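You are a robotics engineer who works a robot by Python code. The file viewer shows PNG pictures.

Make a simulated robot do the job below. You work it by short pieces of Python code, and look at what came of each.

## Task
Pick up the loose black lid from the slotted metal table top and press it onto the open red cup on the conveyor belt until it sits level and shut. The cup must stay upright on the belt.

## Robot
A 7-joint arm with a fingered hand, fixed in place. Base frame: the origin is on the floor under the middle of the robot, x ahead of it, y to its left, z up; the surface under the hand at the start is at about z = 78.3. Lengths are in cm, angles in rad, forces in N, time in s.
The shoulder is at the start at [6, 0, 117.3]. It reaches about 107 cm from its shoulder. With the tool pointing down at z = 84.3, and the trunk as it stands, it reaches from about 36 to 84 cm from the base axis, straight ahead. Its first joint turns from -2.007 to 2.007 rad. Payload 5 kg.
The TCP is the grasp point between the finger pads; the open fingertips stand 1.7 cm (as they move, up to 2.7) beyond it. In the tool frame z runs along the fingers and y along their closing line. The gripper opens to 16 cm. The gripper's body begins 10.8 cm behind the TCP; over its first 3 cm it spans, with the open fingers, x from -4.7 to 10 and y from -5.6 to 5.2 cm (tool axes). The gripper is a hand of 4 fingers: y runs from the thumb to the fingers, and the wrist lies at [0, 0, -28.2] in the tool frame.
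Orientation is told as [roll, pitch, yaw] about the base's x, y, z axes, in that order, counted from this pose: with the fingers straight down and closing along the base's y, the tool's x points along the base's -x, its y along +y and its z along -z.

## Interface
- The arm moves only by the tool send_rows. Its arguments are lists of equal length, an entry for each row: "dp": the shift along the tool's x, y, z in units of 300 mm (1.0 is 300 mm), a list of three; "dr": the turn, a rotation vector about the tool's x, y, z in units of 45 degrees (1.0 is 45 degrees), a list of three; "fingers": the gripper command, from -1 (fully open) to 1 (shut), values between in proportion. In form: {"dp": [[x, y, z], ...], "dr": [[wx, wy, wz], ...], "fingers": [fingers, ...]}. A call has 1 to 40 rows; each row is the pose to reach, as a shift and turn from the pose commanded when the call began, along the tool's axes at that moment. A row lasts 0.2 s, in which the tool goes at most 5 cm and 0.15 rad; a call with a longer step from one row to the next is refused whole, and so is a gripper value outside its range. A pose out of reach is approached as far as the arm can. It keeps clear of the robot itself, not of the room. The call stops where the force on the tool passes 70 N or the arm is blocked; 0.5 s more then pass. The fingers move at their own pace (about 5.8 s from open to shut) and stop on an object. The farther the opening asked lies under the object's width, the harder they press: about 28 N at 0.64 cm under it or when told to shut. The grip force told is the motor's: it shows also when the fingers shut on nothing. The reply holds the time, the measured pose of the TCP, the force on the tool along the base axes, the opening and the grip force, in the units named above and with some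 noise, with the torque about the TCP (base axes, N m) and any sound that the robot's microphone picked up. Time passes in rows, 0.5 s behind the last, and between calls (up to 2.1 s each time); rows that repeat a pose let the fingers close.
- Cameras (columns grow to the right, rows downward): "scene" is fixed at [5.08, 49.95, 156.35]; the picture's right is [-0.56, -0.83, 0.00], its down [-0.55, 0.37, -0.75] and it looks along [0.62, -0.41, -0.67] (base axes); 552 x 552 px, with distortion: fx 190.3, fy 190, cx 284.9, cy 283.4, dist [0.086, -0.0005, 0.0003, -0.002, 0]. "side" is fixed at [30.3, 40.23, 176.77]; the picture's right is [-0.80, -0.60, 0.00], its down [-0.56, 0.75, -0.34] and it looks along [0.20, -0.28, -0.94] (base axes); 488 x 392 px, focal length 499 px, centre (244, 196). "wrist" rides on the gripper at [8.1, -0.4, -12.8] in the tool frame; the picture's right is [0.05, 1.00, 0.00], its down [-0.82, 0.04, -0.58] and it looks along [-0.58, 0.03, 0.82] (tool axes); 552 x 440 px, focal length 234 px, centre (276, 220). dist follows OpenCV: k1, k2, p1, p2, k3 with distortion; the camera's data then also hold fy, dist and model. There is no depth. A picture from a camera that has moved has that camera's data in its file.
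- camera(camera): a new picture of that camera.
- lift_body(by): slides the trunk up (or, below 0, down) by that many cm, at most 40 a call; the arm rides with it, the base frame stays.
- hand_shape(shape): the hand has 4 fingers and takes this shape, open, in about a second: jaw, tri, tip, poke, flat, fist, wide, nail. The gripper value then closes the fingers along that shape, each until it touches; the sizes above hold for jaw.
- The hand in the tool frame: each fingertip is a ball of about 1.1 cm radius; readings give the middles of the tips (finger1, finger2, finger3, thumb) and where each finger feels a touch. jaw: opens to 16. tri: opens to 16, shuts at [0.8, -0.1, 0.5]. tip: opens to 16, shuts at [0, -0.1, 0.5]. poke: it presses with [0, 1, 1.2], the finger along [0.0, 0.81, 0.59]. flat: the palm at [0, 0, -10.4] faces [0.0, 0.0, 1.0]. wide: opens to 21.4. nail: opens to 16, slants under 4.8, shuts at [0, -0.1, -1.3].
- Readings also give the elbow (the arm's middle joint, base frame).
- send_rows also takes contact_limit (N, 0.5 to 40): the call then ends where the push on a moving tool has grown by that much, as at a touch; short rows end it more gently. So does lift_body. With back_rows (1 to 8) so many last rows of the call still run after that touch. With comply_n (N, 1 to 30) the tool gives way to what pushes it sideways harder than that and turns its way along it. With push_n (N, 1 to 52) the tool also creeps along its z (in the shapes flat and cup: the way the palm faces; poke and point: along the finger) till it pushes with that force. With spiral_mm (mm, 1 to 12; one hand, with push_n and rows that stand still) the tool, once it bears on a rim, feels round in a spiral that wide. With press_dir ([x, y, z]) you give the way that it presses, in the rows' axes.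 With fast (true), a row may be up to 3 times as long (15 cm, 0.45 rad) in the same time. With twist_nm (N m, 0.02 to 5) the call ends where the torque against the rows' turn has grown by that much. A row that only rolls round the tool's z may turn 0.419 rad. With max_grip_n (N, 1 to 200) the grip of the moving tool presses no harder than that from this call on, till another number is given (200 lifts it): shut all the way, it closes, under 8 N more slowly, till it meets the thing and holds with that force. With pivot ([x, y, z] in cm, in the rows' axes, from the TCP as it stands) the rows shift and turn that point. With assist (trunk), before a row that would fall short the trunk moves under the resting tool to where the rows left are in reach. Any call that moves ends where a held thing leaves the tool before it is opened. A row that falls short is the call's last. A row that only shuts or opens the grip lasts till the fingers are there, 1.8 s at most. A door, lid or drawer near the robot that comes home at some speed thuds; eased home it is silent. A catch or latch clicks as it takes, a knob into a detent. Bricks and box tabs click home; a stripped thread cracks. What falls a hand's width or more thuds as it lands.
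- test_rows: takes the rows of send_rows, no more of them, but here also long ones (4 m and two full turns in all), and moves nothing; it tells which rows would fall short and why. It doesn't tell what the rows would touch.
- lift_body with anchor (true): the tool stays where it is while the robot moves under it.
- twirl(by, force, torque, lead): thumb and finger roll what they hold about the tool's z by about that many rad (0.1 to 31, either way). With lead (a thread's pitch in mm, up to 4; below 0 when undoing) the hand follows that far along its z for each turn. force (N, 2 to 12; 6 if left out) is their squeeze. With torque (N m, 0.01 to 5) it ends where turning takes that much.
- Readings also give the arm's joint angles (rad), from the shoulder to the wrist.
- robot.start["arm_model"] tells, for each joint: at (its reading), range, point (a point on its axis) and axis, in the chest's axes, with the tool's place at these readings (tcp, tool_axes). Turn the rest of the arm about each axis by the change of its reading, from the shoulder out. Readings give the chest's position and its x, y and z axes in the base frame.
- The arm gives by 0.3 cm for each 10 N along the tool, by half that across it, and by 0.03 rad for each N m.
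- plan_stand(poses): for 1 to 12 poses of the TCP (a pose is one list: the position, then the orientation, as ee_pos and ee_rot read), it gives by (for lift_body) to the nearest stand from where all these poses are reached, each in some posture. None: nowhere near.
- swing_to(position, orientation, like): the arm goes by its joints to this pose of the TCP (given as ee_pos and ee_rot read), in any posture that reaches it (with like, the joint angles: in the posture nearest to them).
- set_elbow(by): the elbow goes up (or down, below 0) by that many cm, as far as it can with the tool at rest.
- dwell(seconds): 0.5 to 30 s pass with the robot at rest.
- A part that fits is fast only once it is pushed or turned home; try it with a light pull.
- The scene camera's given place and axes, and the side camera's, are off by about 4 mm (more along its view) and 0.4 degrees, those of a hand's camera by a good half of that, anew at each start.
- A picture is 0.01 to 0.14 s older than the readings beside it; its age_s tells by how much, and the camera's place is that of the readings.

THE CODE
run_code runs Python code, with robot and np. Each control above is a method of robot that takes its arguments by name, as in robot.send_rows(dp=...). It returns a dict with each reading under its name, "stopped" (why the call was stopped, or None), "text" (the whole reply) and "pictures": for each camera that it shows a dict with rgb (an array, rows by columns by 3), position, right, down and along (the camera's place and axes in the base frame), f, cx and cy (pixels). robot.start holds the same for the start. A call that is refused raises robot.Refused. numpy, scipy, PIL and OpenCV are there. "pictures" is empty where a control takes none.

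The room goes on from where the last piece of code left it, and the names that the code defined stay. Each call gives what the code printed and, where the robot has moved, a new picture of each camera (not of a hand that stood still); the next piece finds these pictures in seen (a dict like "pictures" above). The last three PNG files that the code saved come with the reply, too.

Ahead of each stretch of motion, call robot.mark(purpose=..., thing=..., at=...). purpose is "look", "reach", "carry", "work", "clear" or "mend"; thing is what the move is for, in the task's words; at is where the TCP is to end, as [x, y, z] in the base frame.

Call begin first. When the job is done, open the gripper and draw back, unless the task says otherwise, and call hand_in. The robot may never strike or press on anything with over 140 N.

Request:
begin()

```text
The code runs in /workdir/runs/start0.
t: 0.0
ee_pos: [49.97, -3.72, 116.1]
ee_rot: [0.0, 0.0, 0.001]
wrist_force: [0.4, -0.5, -0.7]
torque: [-0.01, 0.0, 0.01]
grip_width: 16.03
grip_force: 0.1
shape: jaw
fingertips: [[2.98, 8.98, 0.71], [0.05, 9.04, 0.66], [-2.98, 9.04, 0.7], [0.0, -9.22, 0.37]]
joint angles: [0.145, 0.063, 0.065, 1.902, -0.4, 1.393, -2.046]
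elbow: [12.2, -0.53, 155.79]
trunk travel left (down, up): [-78.2, 20.8]
chest position: [0.05, 0.02, 117.39]
chest axes: [[1.0, 0.0004, 0.0], [-0.0004, 1.0, -0.0001], [0.0, 0.0001, 1.0]]
at 0 s; pictures: scene, wrist, side
```

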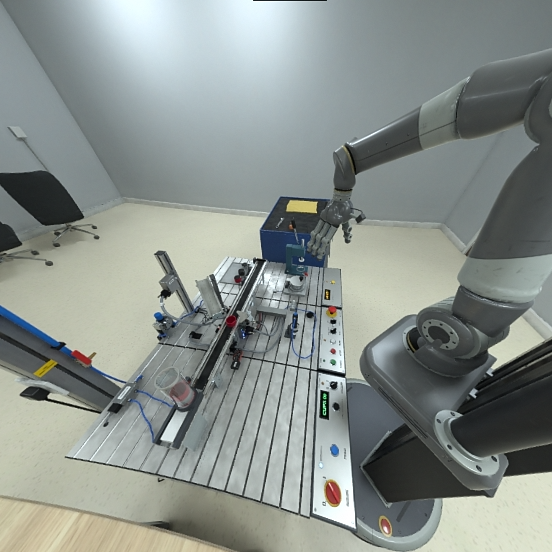

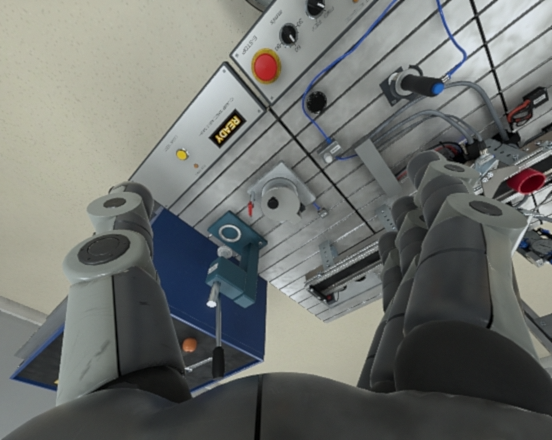

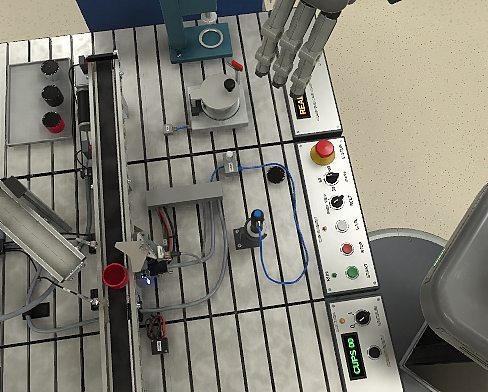

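```python
from PIL import Image
import cv2
S=robot.start
print({k:(v if k not in('pictures',) else None) for k,v in S.items()})
P=S['pictures']
for k,v in P.items():
    print(k,{a:b for a,b in v.items() if a!='rgb'})
def crop(p,box,s,name):
    im=Image.fromarray(p['rgb'] if isinstance(p,dict) else p).crop(box); im=im.resize((im.width*s,im.height*s),Image.BICUBIC); im.save(name)
crop(P['side'],(0,0,488,392),3,'a.png')
crop(P['wrist'],(200,0,552,280),4,'b.png')
crop(P['scene'],(130,220,370,420),5,'c.png')
```

```text
{'stopped': None, 'text': 't: 0.0\nee_pos: [49.97, -3.72, 116.1]\nee_rot: [0.0, 0.0, 0.001]\nwrist_force: [0.4, -0.5, -0.7]\ntorque: [-0.01, 0.0, 0.01]\ngrip_width: 16.03\ngrip_force: 0.1\nshape: jaw\nfingertips: [[2.98, 8.98, 0.71], [0.05, 9.04, 0.66], [-2.98, 9.04, 0.7], [0.0, -9.22, 0.37]]\njoint angles: [0.145, 0.063, 0.065, 1.902, -0.4, 1.393, -2.046]\nelbow: [12.2, -0.53, 155.79]\ntrunk travel left (down, up): [-78.2, 20.8]\nchest position: [0.05, 0.02, 117.39]\nchest axes: [[1.0, 0.0004, 0.0], [-0.0004, 1.0, -0.0001], [0.0, 0.0001, 1.0]]', 't': 0.0, 'ee_pos': [49.97, -3.72, 116.1], 'ee_rot': [0.0, 0.0, 0.001], 'wrist_force': [0.4, -0.5, -0.7], 'torque': [-0.01, 0.0, 0.01], 'grip_width': 16.03, 'grip_force': 0.1, 'shape': 'jaw', 'fingertips': [[2.98, 8.98, 0.71], [0.05, 9.04, 0.66], [-2.98, 9.04, 0.7], [0.0, -9.22, 0.37]], 'joint angles': [0.145, 0.063, 0.065, 1.902, -0.4, 1.393, -2.046], 'elbow': [12.2, -0.53, 155.79], 'trunk travel left (down, up)': [-78.2, 20.8], 'chest position': [0.05, 0.02, 117.39], 'chest axes': [[1.0, 0.0004, 0.0], [-0.0004, 1.0, -0.0001], [0.0, 0.0001, 1.0]], 'pictures': None, 'arm_model': {'at': [0.14539, 0.06266, 0.06475, 1.90154, -0.40038, 1.39242, -2.04622], 'range': [[-1.95477, 1.95477], [-0.31416, 2.70526], [-2.56563, 2.56563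], [0.03491, 2.56563], [-2.86234, 2.86234], [-2.86234, 2.86234], [-3.00197, 3.00197]], 'point': [[6.0, -0.01, -9.99], [6.0, -0.01, 0.01], [6.71, -0.11, 11.59], [12.32, -0.68, 38.37], [25.42, -1.73, 37.2], [50.03, -3.68, 26.96], [50.03, -3.68, 19.96]], 'axis': [[0.0, 0.0001, -1.0], [0.1448, 0.9895, 0.0001], [0.0619, -0.0091, 0.998], [0.0806, 0.9967, 0.0041], [0.9208, -0.0729, -0.3832], [0.396, 0.7701, -0.5001], [0.0, 0.0001, -1.0]], 'slides': [False, False, False, False, False, False, False], 'tcp': [50.03, -3.68, -1.21], 'tool_axes': [[-1.0, -0.0004, 0.0], [-0.0004, 1.0, 0.0001], [0.0, 0.0001, -1.0]]}}
scene {'position': array([  5.08,  49.95, 156.35]), 'right': array([-0.5552, -0.8317,  0.    ]), 'down': array([-0.5536,  0.3696, -0.7463]), 'along': array([ 0.6207, -0.4144, -0.6656]), 'f': 190.3, 'cx': 284.9, 'cy': 283.4, 'fy': 190.0, 'dist': array([ 0.086 , -0.0005,  0.0003, -0.002 ,  0.    ]), 'model': 'radial', 'age_s': 0.125}
wrist {'position': array([ 41.89,  -3.99, 128.91]), 'right': array([-5.070e-02,  9.987e-01,  5.000e-04]), 'down': array([0.8149, 0.0411, 0.5782]), 'along': array([ 0.5774,  0.0296, -0.8159]), 'f': 234.4, 'cx': 276.0, 'cy': 220.0, 'age_s': 0.033}
side {'position': array([ 30.3 ,  40.23, 176.77]), 'right': array([-0.8021, -0.5972,  0.    ]), 'down': array([-0.561 ,  0.7534, -0.343 ]), 'along': array([ 0.2048, -0.2751, -0.9393]), 'f': 499.2, 'cx': 244.0, 'cy': 196.0, 'age_s': 0.064}
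at 0 s; pictures: a.png, b.png, c.png
```

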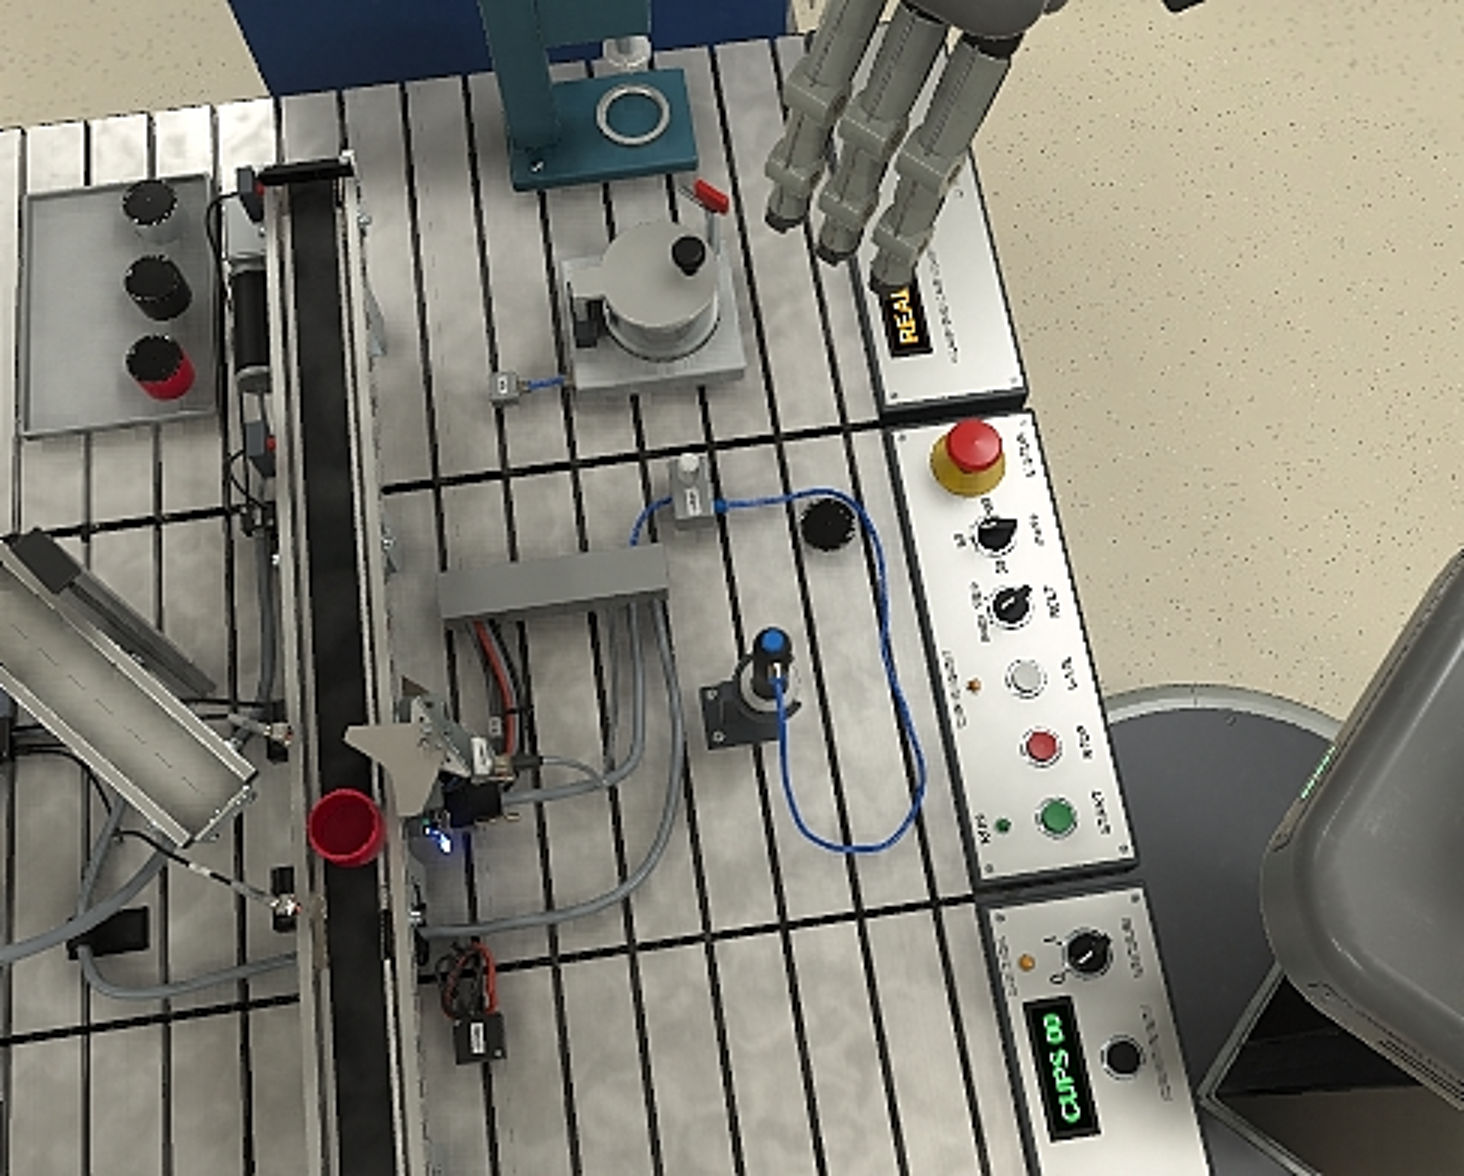

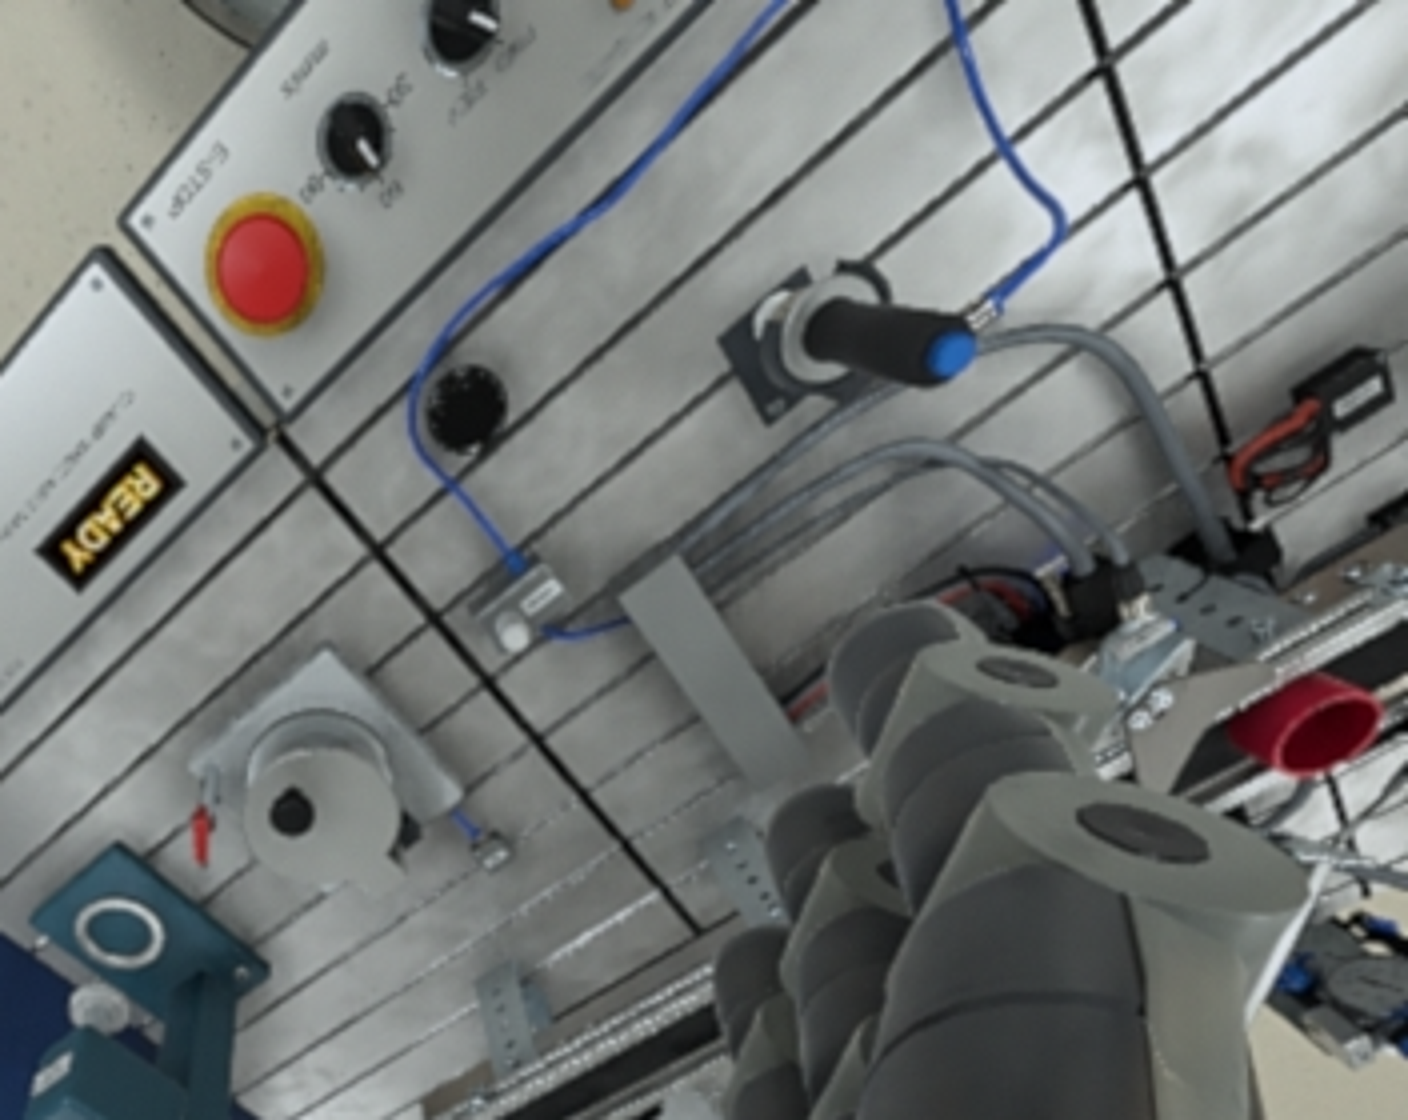

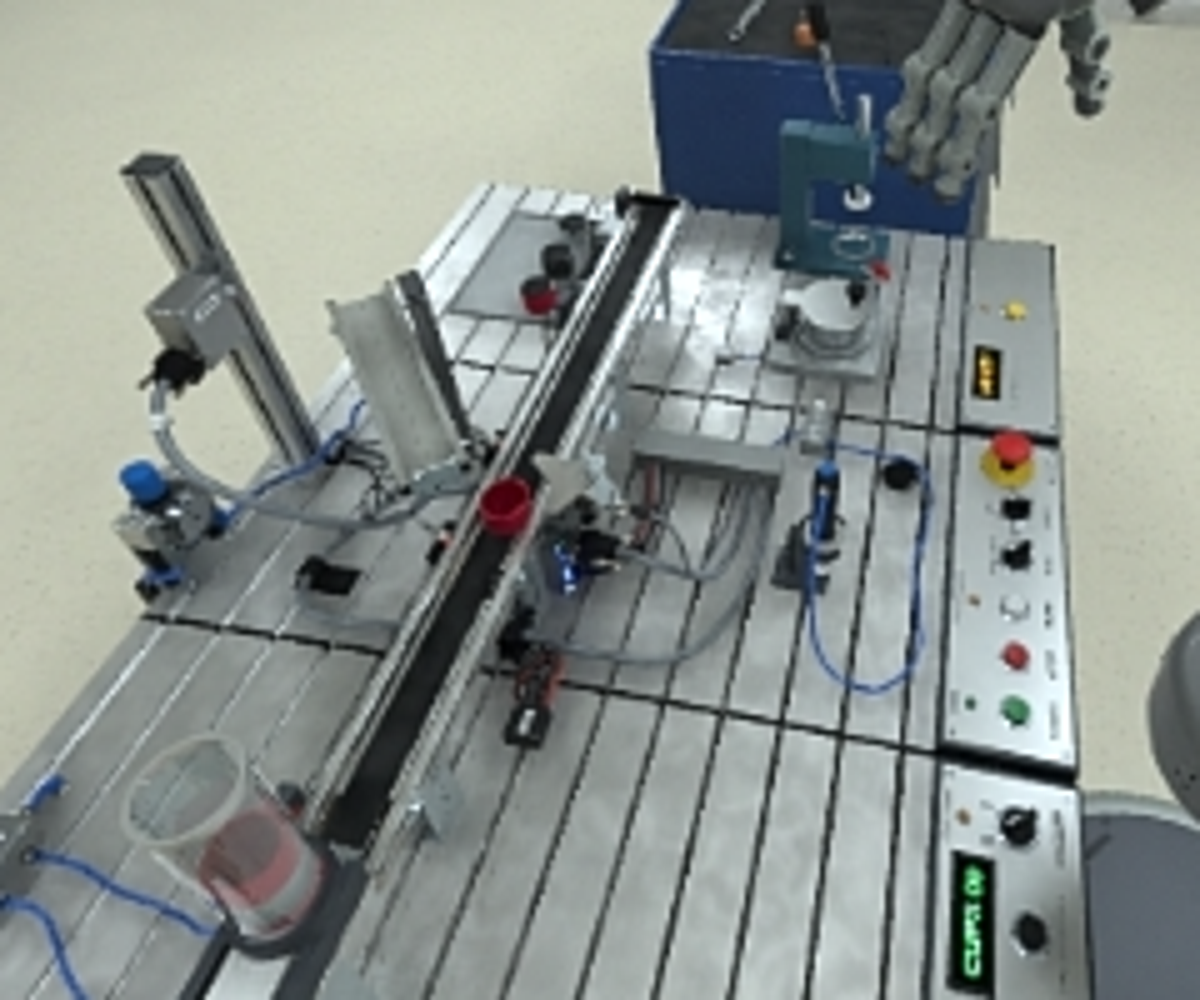

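```python
def avg(cam,n=6):
    ims=[];p=None
    for i in range(n):
        r=robot.camera(camera=cam); p=r['pictures'][cam]; ims.append(p['rgb'].astype(float))
    q=dict(p); q['rgb']=np.clip(np.mean(ims,0),0,255).astype(np.uint8); q['t']=r.get('t'); return q
A0={c:avg(c) for c in('side','scene','wrist')}
print([A0[c]['t'] for c in A0])
def ray(p,u,v):
    if 'dist' in p:
        K=np.array([[p['f'],0,p['cx']],[0,p['fy'],p['cy']],[0,0,1.]])
        x,y=cv2.undistortPoints(np.array([[[u,v]]],float),K,np.array(p['dist'])).ravel()
    else: x=(u-p['cx'])/p['f']; y=(v-p['cy'])/p['f']
    d=p['along']+x*p['right']+y*p['down']; return np.array(p['position'],float),d/np.linalg.norm(d)
def onz(p,u,v,z):
    o,d=ray(p,u,v); return o+d*(z-o[2])/d[2]
def proj(p,X):
    X=np.atleast_2d(X)-p['position']; c=np.stack([X@p['right'],X@p['down'],X@p['along']],1)
    if 'dist' in p:
        K=np.array([[p['f'],0,p['cx']],[0,p['fy'],p['cy']],[0,0,1.]])
        return cv2.projectPoints(c,np.zeros(3),np.zeros(3),K,np.array(p['dist']))[0].reshape(-1,2)
    return np.stack([p['cx']+p['f']*c[:,0]/c[:,2],p['cy']+p['f']*c[:,1]/c[:,2]],1)
def tri(obs):
    M=np.zeros((3,3));b=np.zeros(3);R=[ray(*o) for o in obs]
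    for o,d in R:
        N=np.eye(3)-np.outer(d,d);M+=N;b+=N@o
    X=np.linalg.solve(M,b); return X,[round(float(np.linalg.norm(np.cross(X-o,d))),2) for o,d in R]
def zoom(p,c,h,s,gamma=1.0):
    u,v=int(c[0]),int(c[1])
    im=Image.fromarray(p['rgb']).crop((u-h,v-h,u+h,v+h)).resize((2*h*s,2*h*s),Image.BICUBIC)
    a=np.array(im).astype(float)/255
    return (255*a**gamma).astype(np.uint8)
Image.fromarray(np.hstack([zoom(A0['side'],(276,174),25,10,.6),zoom(A0['wrist'],(316,102),25,10,.6),zoom(A0['scene'],(310,315),25,10,.6)])).save('a.png')
Image.fromarray(np.hstack([zoom(A0['side'],(115,275),25,10,.7),zoom(A0['wrist'],(527,181),25,10,.7),zoom(A0['scene'],(231,321),25,10,.7)])).save('b.png')
Image.fromarray(np.hstack([zoom(A0['side'],(52,95),50,8,.6),zoom(A0['scene'],(240,273),25,16,.6)])).save('c.png')
print(tri([(A0['side'],275.5,174.3),(A0['wrist'],316.3,102),(A0['scene'],309.5,314.5)]))
print(tri([(A0['side'],114.8,275.3),(A0['wrist'],531.5,182.5),(A0['scene'],230.8,319.5)]))
```

```text
[None, None, None]
(array([49.3117527 ,  4.29667469, 79.48309422]), [0.47, 0.4, 0.83])
(array([57.79357177, 40.64185557, 92.64807063]), [0.5, 0.25, 0.65])
at 0 s; pictures: a.png, b.png, c.png
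```

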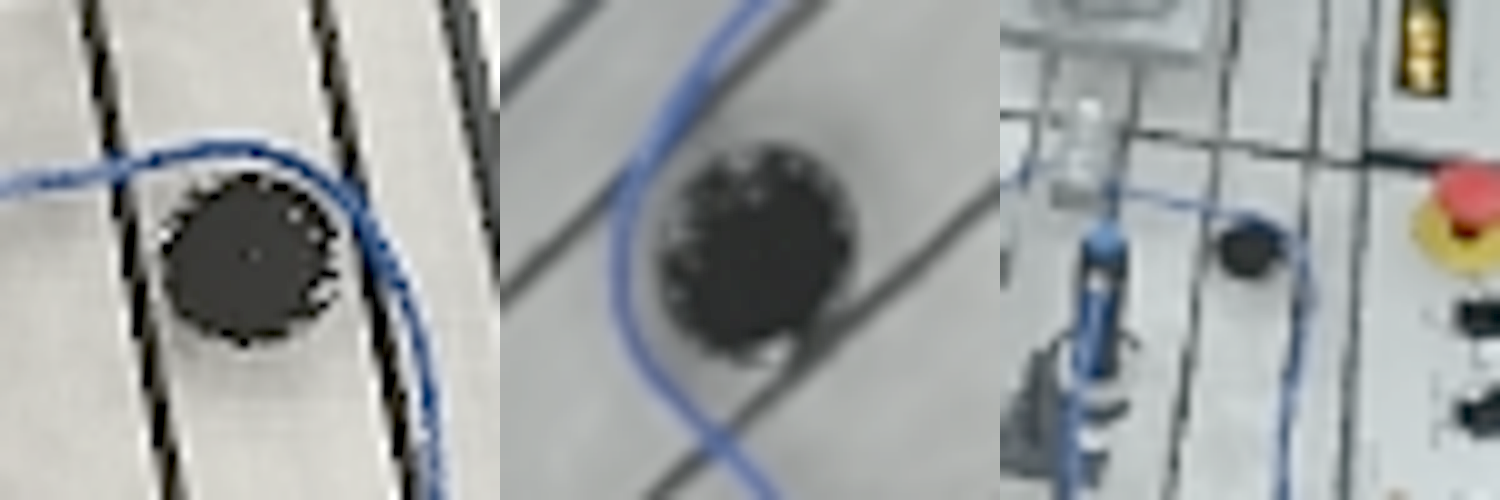

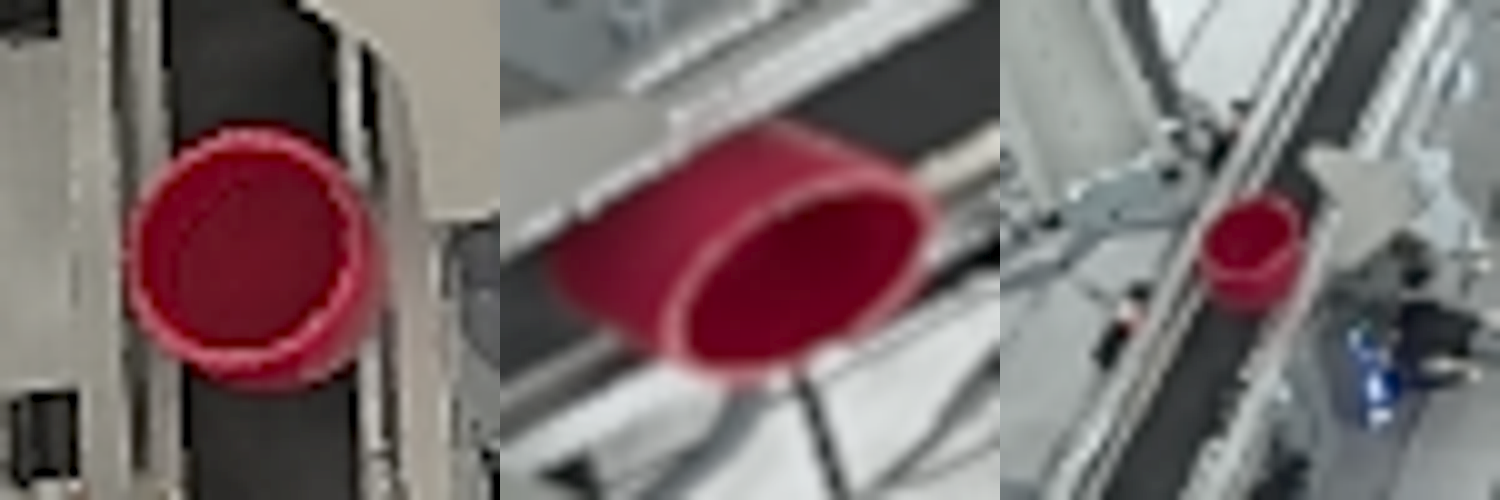

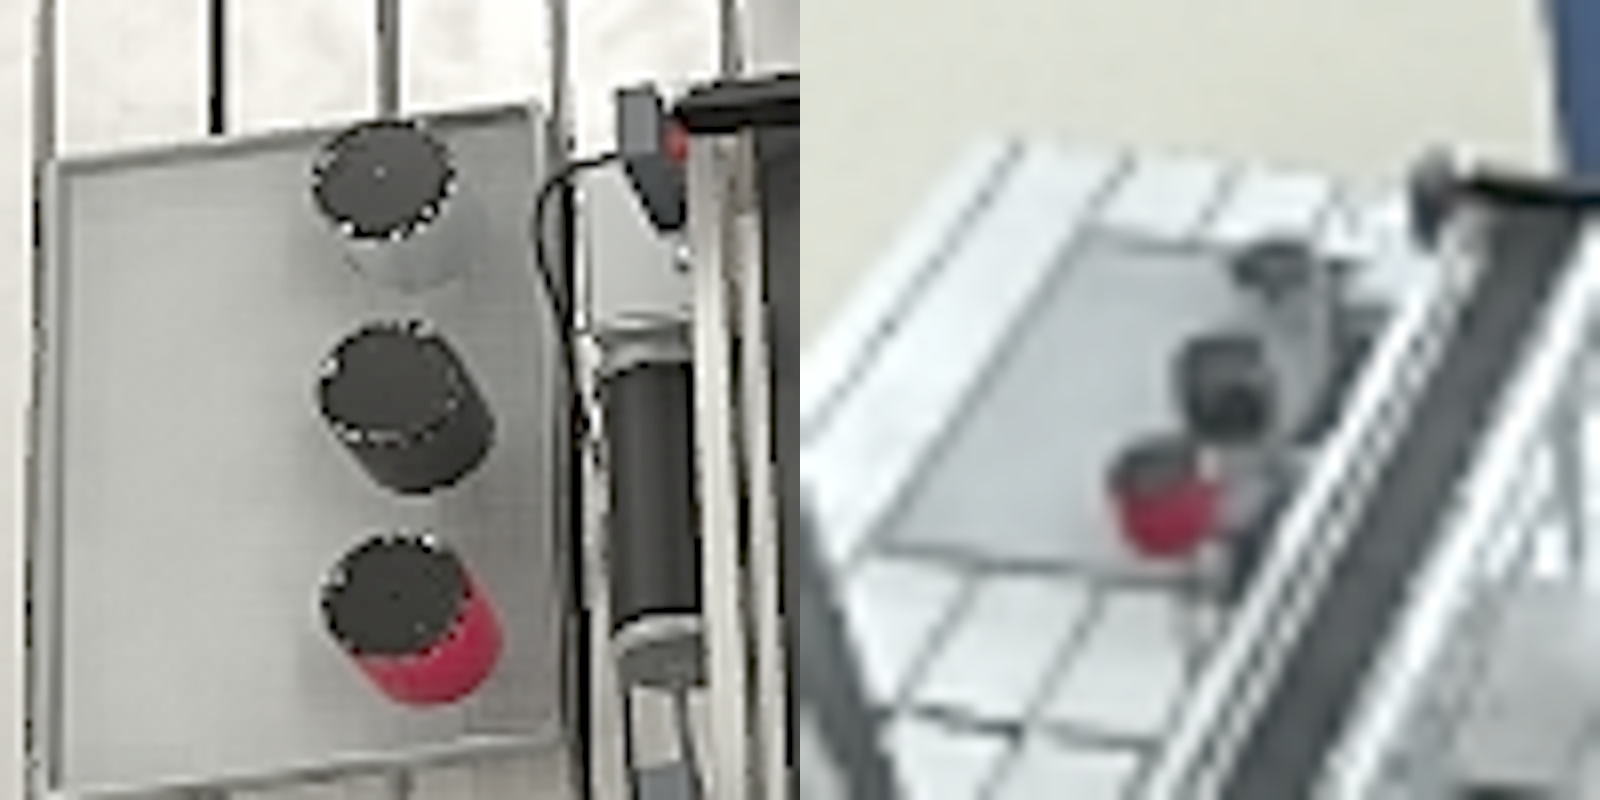

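```python
def ortho(p,x0,x1,y0,y1,z,s):
    # picture: up = +x, left = +y
    xs=np.arange(x1,x0,-1/s); ys=np.arange(y1,y0,-1/s)
    X,Y=np.meshgrid(xs,ys,indexing='ij')
    uv=proj(p,np.stack([X.ravel(),Y.ravel(),np.full(X.size,z)],1)).astype(np.float32)
    im=cv2.remap(p['rgb'],uv[:,0].reshape(X.shape),uv[:,1].reshape(X.shape),cv2.INTER_CUBIC)
    im=np.ascontiguousarray(im)
    st=5
    for x in range(int(np.ceil(x0/st))*st,int(x1)+1,st):
        r=int((x1-x)*s); cv2.line(im,(0,r),(12,r),(255,255,0),1); cv2.putText(im,str(x),(14,r+4),0,.45,(255,128,0),1)
        for y in range(int(np.ceil(y0/st))*st,int(y1)+1,st):
            c=int((y1-y)*s); cv2.circle(im,(c,r),1,(0,255,0),-1); cv2.putText(im,str(y),(c-8,14),0,.45,(255,128,0),1)
    return im
Image.fromarray(np.hstack([ortho(A0[c],30,70,-12,23,78.3,20) for c in('side','wrist')])).save('a.png')
Image.fromarray(np.hstack([ortho(A0[c],40,80,23,58,92.6,20) for c in('side','scene')])).save('b.png')
# hose in 3D
def blue(p):
    a=p['rgb'].astype(float); return np.clip(a[...,2]-a[...,0],0,255)
bs=blue(A0['side']); bw=blue(A0['wrist']); bc=blue(A0['scene'])
from scipy.ndimage import map_coordinates
pts=[(245,167),(255,167),(265,165),(272,164),(279,165),(284,168),(288,173),(291,180),(293,190),(294,200),(295,215),(300,235),(306,260)]
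for u,v in pts:
    sub=bs[v-2:v+3,u-2:u+3]; w=np.clip(sub-20,0,None); 
    uu=u+(w.sum(0)@np.arange(-2,3))/w.sum(); vv=v+(w.sum(1)@np.arange(-2,3))/w.sum()
    zs=np.arange(77,90,.1); X=np.array([onz(A0['side'],uu,vv,z) for z in zs]); q=proj(A0['wrist'],X)
    sc=map_coordinates(bw,[q[:,1],q[:,0]],order=1); i=sc.argmax(); print(u,v,X[i].round(1),sc[i].round(), zs[sc>0.6*sc[i]].round(1)[[0,-1]] if sc[i]>0 else '')
print('estop',tri([(A0['side'],324.5,148),(A0['wrist'],265,67),(A0['scene'],332,309)]))
print('pen top',tri([(A0['side'],257,213),(A0['wrist'],437.5,88),(A0['scene'],295,313.5)]))
print('valve knob',tri([(A0['side'],229,154),(A0['wrist'],328,158.5)]))
print('pot knob',tri([(A0['side'],229,84),(A0['wrist'],272.5,203)]))
print('panel screw',tri([(A0['side'],300.3,145.7),(A0['wrist'],271.4,97.5)]))
print('panel screw2',tri([(A0['side'],337.5,126.5),(A0['wrist'],223.7,70.8)]))
```

```text
245 167 [55.   6.7 80.1] 59.0 [79.5 80.8]
255 167 [53.5  5.1 79.8] 49.0 [79.2 80.6]
265 165 [52.1  3.6 79.9] 55.0 [79.1 80.5]
272 164 [51.1  2.3 79.7] 46.0 [79.  80.2]
279 165 [49.8  1.6 79.6] 45.0 [79.  79.9]
284 168 [48.4  1.5 79.3] 54.0 [78.8 79.8]
288 173 [47.1  2.  79.5] 64.0 [78.8 80. ]
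291 180 [45.7  2.8 79.3] 59.0 [78.7 80. ]
293 190 [44.1  4.4 79.3] 58.0 [78.4 80.3]
294 200 [42.7  6.1 79.2] 75.0 [78.4 80.3]
295 215 [40.8  8.7 79. ] 68.0 [78.1 80. ]
300 235 [37.3 11.6 79.2] 75.0 [78.6 79.9]
306 260 [33.5 14.5 77. ] 0.0 
estop (array([44.00362517, -5.46359958, 82.72198513]), [0.44, 0.35, 0.78])
pen top (array([44.78314241, 17.53859858, 93.87224993]), [0.42, 0.36, 0.69])
valve knob (array([58.57133408,  7.33874116, 83.30733055]), [0.07, 0.07])
pot knob (array([66.61590186, -3.46673299, 88.23747158]), [0.1, 0.1])
panel screw (array([48.55911167, -4.49090988, 80.05923456]), [0.01, 0.01])
panel screw2 (array([ 44.71881368, -13.02488043,  80.21559462]), [0.05, 0.05])
at 0 s; pictures: a.png, b.png
```

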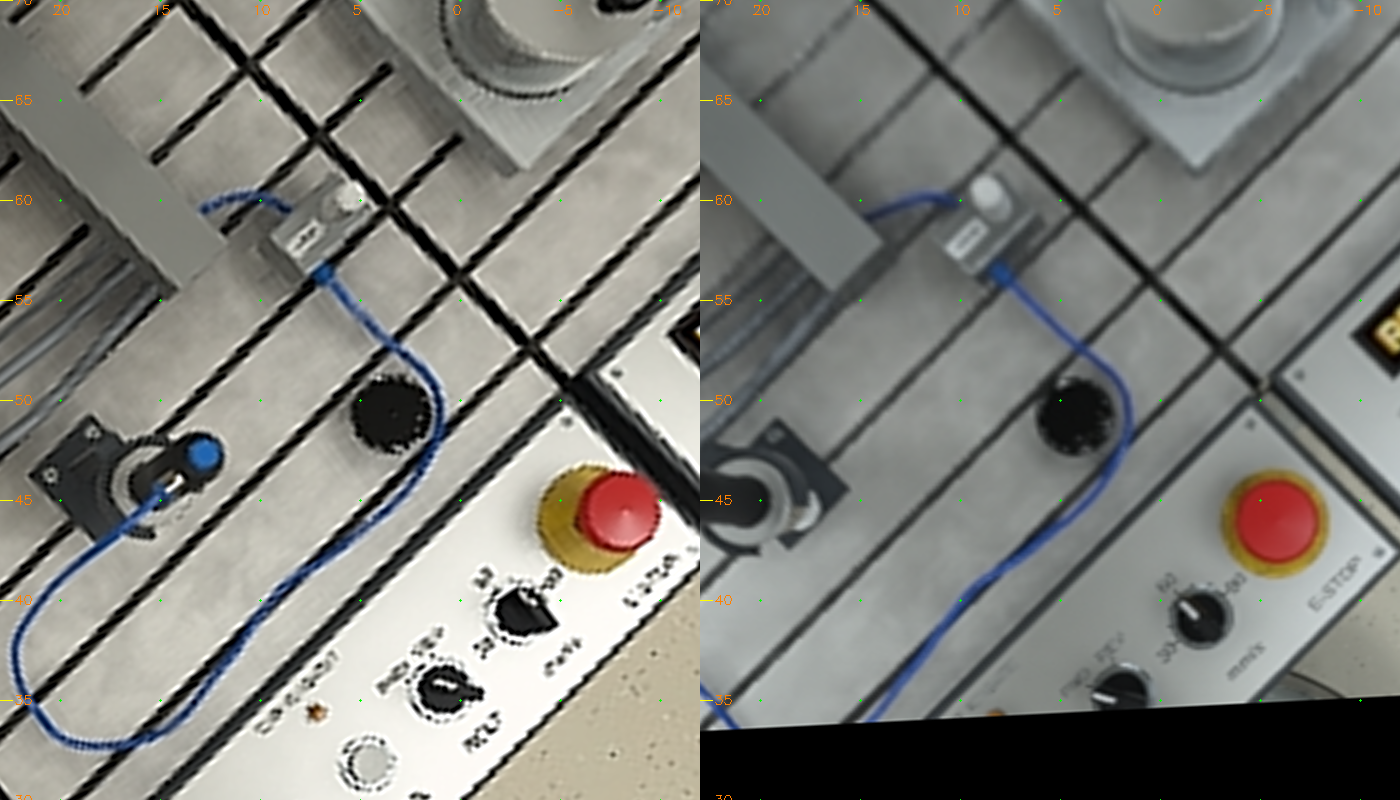

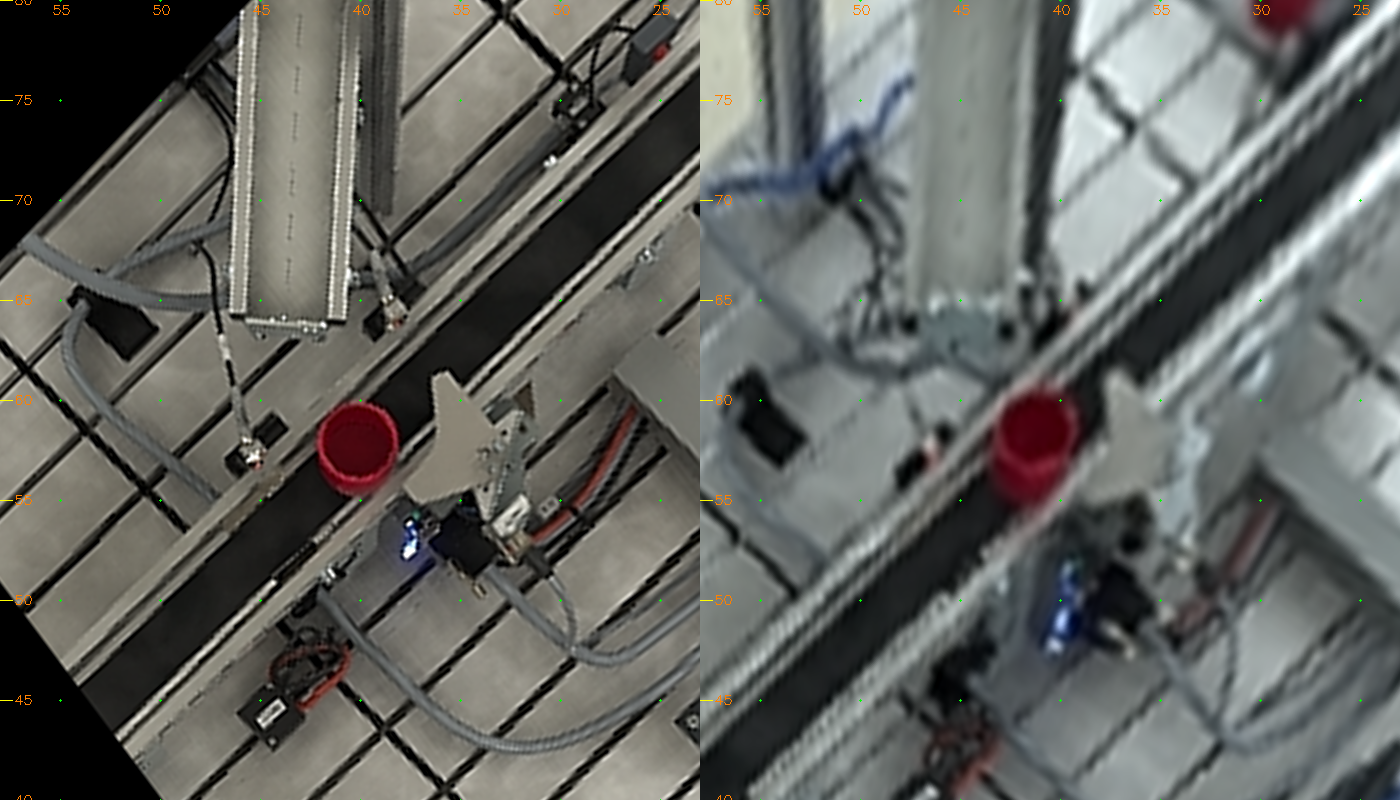

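```python
def gray(p): return p['rgb'].astype(float).mean(2)
def samp(p,X,g=None):
    q=proj(p,X); return map_coordinates(gray(p) if g is None else g,[q[:,1],q[:,0]],order=3)
def slot_off(p,c,d,L,z=78.3):
    d=np.array(d)/np.linalg.norm(d); n=np.array([-d[1],d[0]]); ss=np.arange(-1.2,1.2,.02); ts=np.linspace(-L,L,25)
    X=np.array([[*(np.array(c)+t*d+s*n),z] for s in ss for t in ts]); v=samp(p,X).reshape(len(ss),-1).mean(1)
    w=np.clip((v.max()+v.min())/2-v,0,None); return n,(w@ss)/w.sum()
d1=[-0.68,0.733]; d2=[0.733,0.68]
for c,d,L in [((54.5,2.0),d1,1.2),((47.5,9.5),d1,2),((50.9,-1.4),d1,1.2),((54.3,-1.5),d2,1.2),((58,2),d2,1.2),((52,11.8),d1,2)]:
    print(c,[ (k,round(slot_off(A0[k],c,d,L)[1],2)) for k in A0])
from scipy.optimize import least_squares
def edge_circle(p,c,z,r0,r1,angs,g=None,sign=1):
    rs=np.arange(r0,r1,.01); pts=[]
    g=gray(p) if g is None else g
    X=np.array([[c[0]+r*np.cos(a),c[1]+r*np.sin(a),z] for a in angs for r in rs]); V=samp(p,X,g).reshape(len(angs),-1)
    for a,v in zip(angs,V):
        i=np.argmax(sign*np.gradient(v)); pts.append([c[0]+rs[i]*np.cos(a),c[1]+rs[i]*np.sin(a)])
    pts=np.array(pts); f=least_squares(lambda q:np.hypot(*(pts-q[:2]).T)-q[2],[c[0],c[1],2],loss='soft_l1',f_scale=.03); return f.x.round(3),np.std(f.fun).round(3)
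an=np.linspace(0,2*np.pi,90,endpoint=False)
print(edge_circle(A0['side'],(49.3,3.45),78.3,1.5,2.4,an))
print(edge_circle(A0['wrist'],(49.25,4.2),78.3,1.5,2.4,an))
c=onz(A0['scene'],309.5,314.3,78.3);print(c,edge_circle(A0['scene'],c,78.3,1.3,2.7,an))
Image.fromarray(np.hstack([zoom(A0['side'],(295,50),55,7,.8),zoom(A0['scene'],(335,222),38,10,.8)[:760].repeat(1,0).tolist().__class__(np.pad(zoom(A0['scene'],(335,222),38,10,.8),((5,5),(0,0),(0,0))))]).astype(np.uint8)).save('a.png')
crop(A0['wrist'],(40,130,552,440),3,'b.png')
```

```text
(54.5, 2.0) [('side', np.float64(0.18)), ('scene', np.float64(-1.03)), ('wrist', np.float64(-0.05))]
(47.5, 9.5) [('side', np.float64(0.51)), ('scene', np.float64(-0.72)), ('wrist', np.float64(0.32))]
(50.9, -1.4) [('side', np.float64(0.19)), ('scene', np.float64(-1.08)), ('wrist', np.float64(-0.01))]
(54.3, -1.5) [('side', np.float64(-0.23)), ('scene', np.float64(-0.29)), ('wrist', np.float64(0.15))]
(58, 2) [('side', np.float64(-0.09)), ('scene', np.float64(-0.03)), ('wrist', np.float64(0.3))]
(52, 11.8) [('side', np.float64(0.35)), ('scene', np.float64(-0.23)), ('wrist', np.float64(0.14))]
(array([49.334,  3.446,  1.986]), np.float64(0.125))
(array([49.19 ,  4.292,  1.973]), np.float64(0.196))
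[50.66403985  4.13350692 78.3       ] (array([50.827,  4.212,  2.228]), np.float64(0.316))
at 0 s; pictures: a.png, b.png
```

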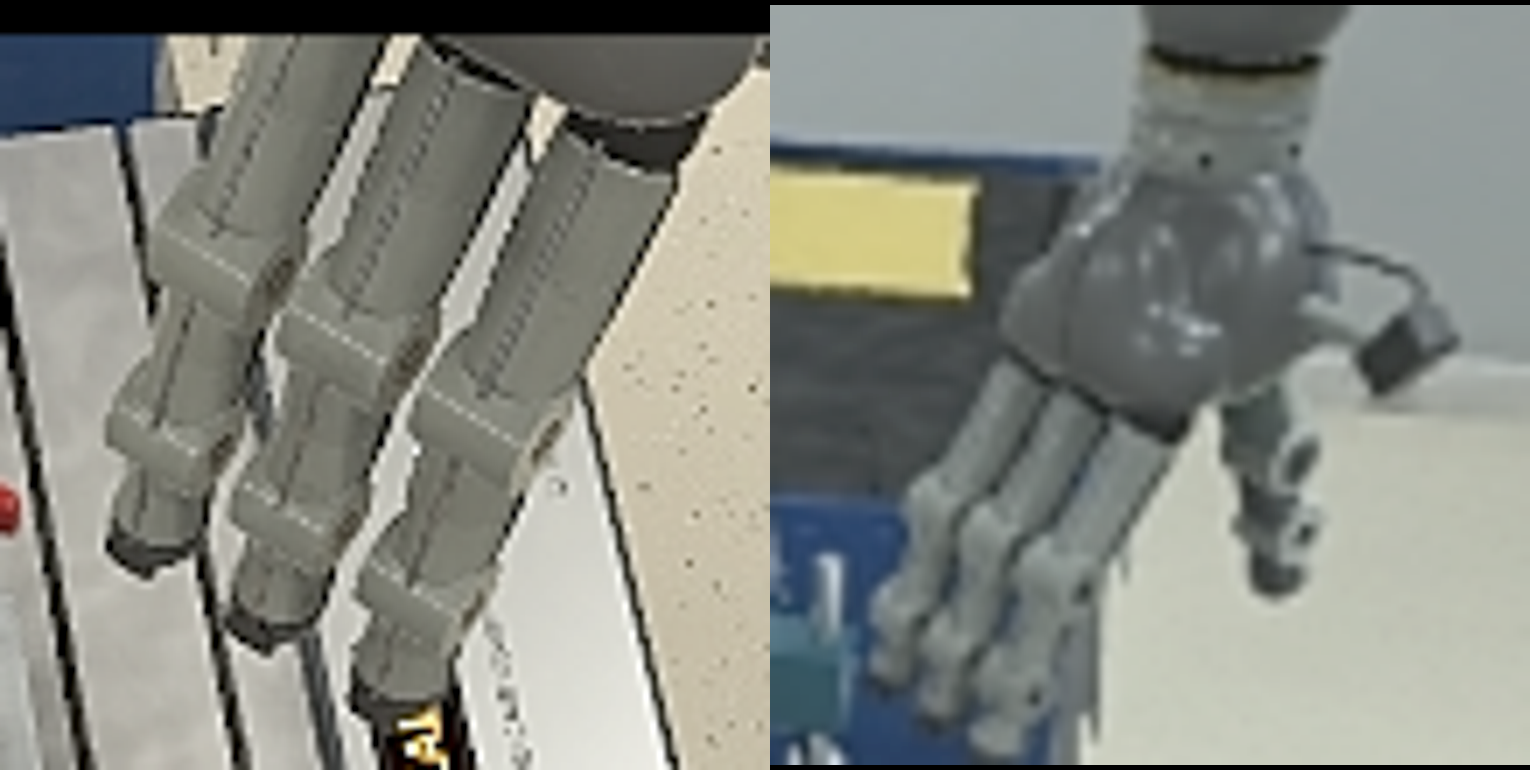

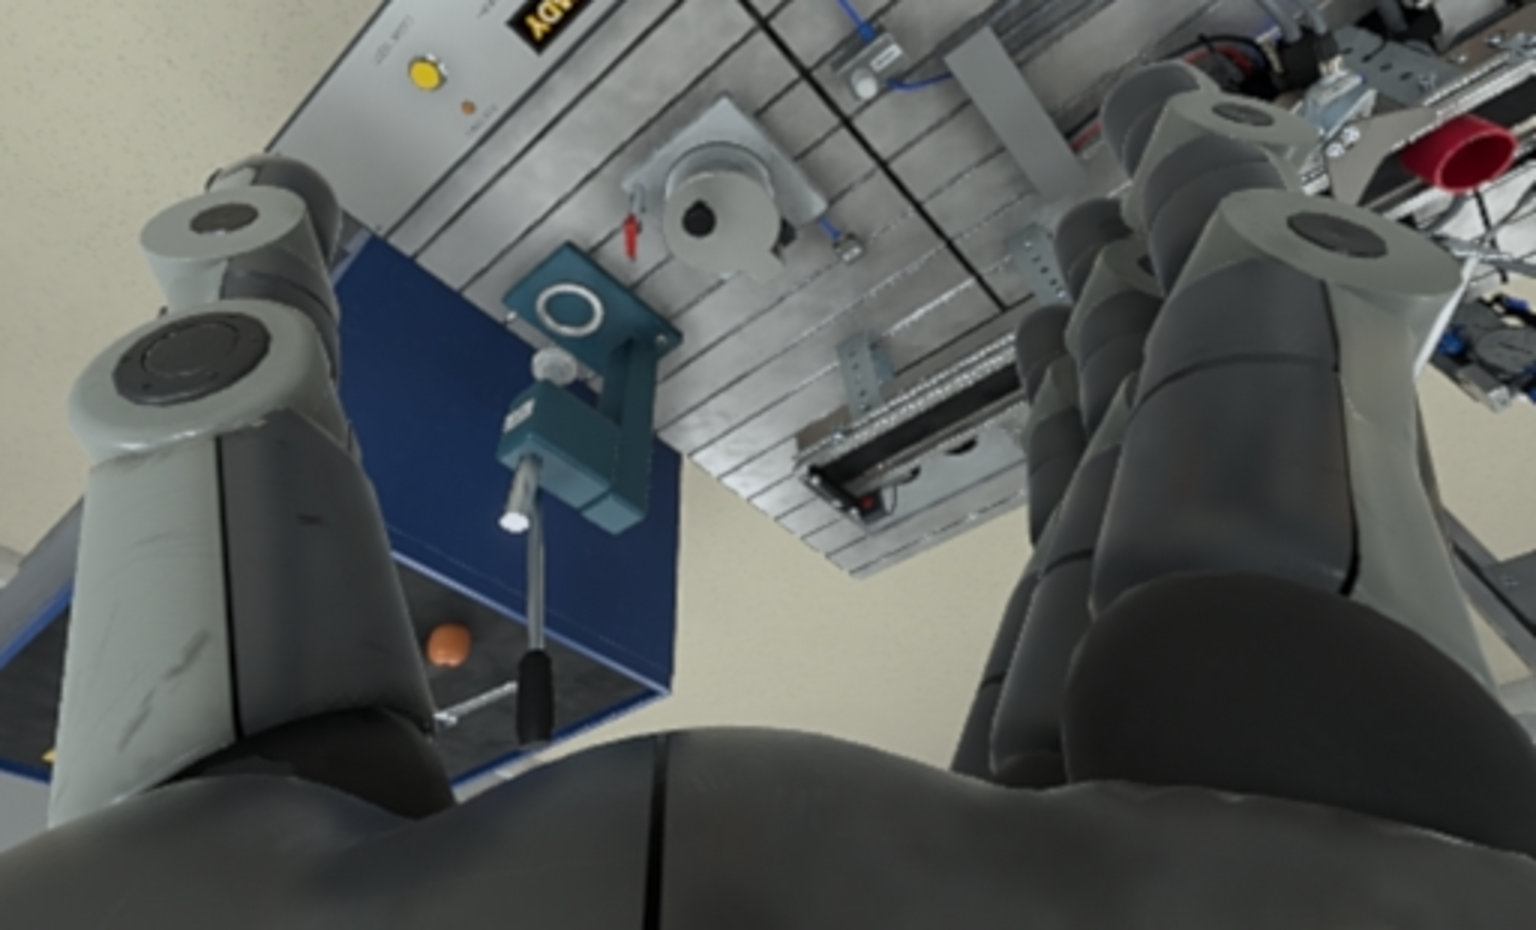

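```python
from scipy.spatial.transform import Rotation as Ro
R0=np.diag([-1.,1,-1])
def Rof(rpy): return Ro.from_euler('xyz',rpy).as_matrix()@R0
cmd={'p':np.array([50.0,-3.7,116.1]),'rpy':np.array([0,0,0.]),'w':16.}
def fw(w): return float(np.clip(1-w/8,-1,1))
def rows(ps,rpys,ws):
    R=Rof(cmd['rpy'])
    return dict(dp=[(R.T@(np.array(p)-cmd['p'])/30).tolist() for p in ps],
                dr=[(Ro.from_matrix(R.T@Rof(r)).as_rotvec()/(np.pi/4)).tolist() for r in rpys],fingers=[fw(w) for w in ws])
LOG=[]
def send(ps,rpys,ws,**k):
    r=robot.send_rows(**rows(ps,rpys,ws),**k)
    cmd.update(p=np.array(ps[-1],float),rpy=np.array(rpys[-1],float),w=ws[-1]); LOG.append(r); print(r['text']); return r
def ease(n):
    t=np.arange(1,n+1)/n; return t*t*(3-2*t)
yawg=np.radians(-80)
goal=np.array([49.2,4.2,85.5]); s=ease(20)
ps=[cmd['p']+(goal-cmd['p'])*np.array([min(1,a*1.15),min(1,a*1.15),a]) for a in s]; rp=[[0,0,yawg*a] for a in s]; ws=[5.0]*20
print(robot.test_rows(**rows(ps,rp,ws))['text'])
print(robot.plan_stand(poses=[[49.2,4.2,80.5,0,0,yawg],[57.8,40.5,95,0,0,0.7],[57.8,40.5,95,0,0,-0.84],[57.8,40.5,95,0,0,0]])['text'])
robot.mark(purpose='reach',thing='loose black lid',at=[49.2,4.2,80.9])
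r=send(ps,rp,ws)
A1={c:avg(c,4) for c in('side','scene','wrist')}
crop(A1['wrist'],(156,60,396,260),5,'a.png')
```

```text
every row is in reach
fingertips at the last pose, as now bent (base frame): [[57.6, 8.7, 84.8], [58.1, 5.8, 84.8], [58.6, 2.8, 84.8], [40.2, 2.6, 85.1]]
by: 0.0
t: 4.3
ee_pos: [49.15, 4.24, 85.42]
ee_rot: [-0.004, 0.003, -1.397]
wrist_force: [0.6, -0.1, -0.3]
torque: [-0.02, 0.01, 0.02]
grip_width: 4.99
grip_force: 0.0
shape: jaw
fingertips: [[2.98, 3.5, 0.59], [0.03, 3.46, 0.59], [-3.01, 3.51, 0.61], [0.02, -3.68, 0.42]]
joint angles: [-0.154, 0.562, -0.063, 2.166, -0.04, 0.487, -0.272]
elbow: [29.88, 3.48, 147.98]
joints allow a turn about the tool's z of: [4.712, -3.491]
trunk travel left (down, up): [-78.2, 20.8]
chest position: [0.07, 0.01, 117.39]
chest axes: [[1.0, 0.0, -0.0002], [0.0, 1.0, 0.0], [0.0002, 0.0, 1.0]]
at 4 s; pictures: scene, wrist, side, a.png
```

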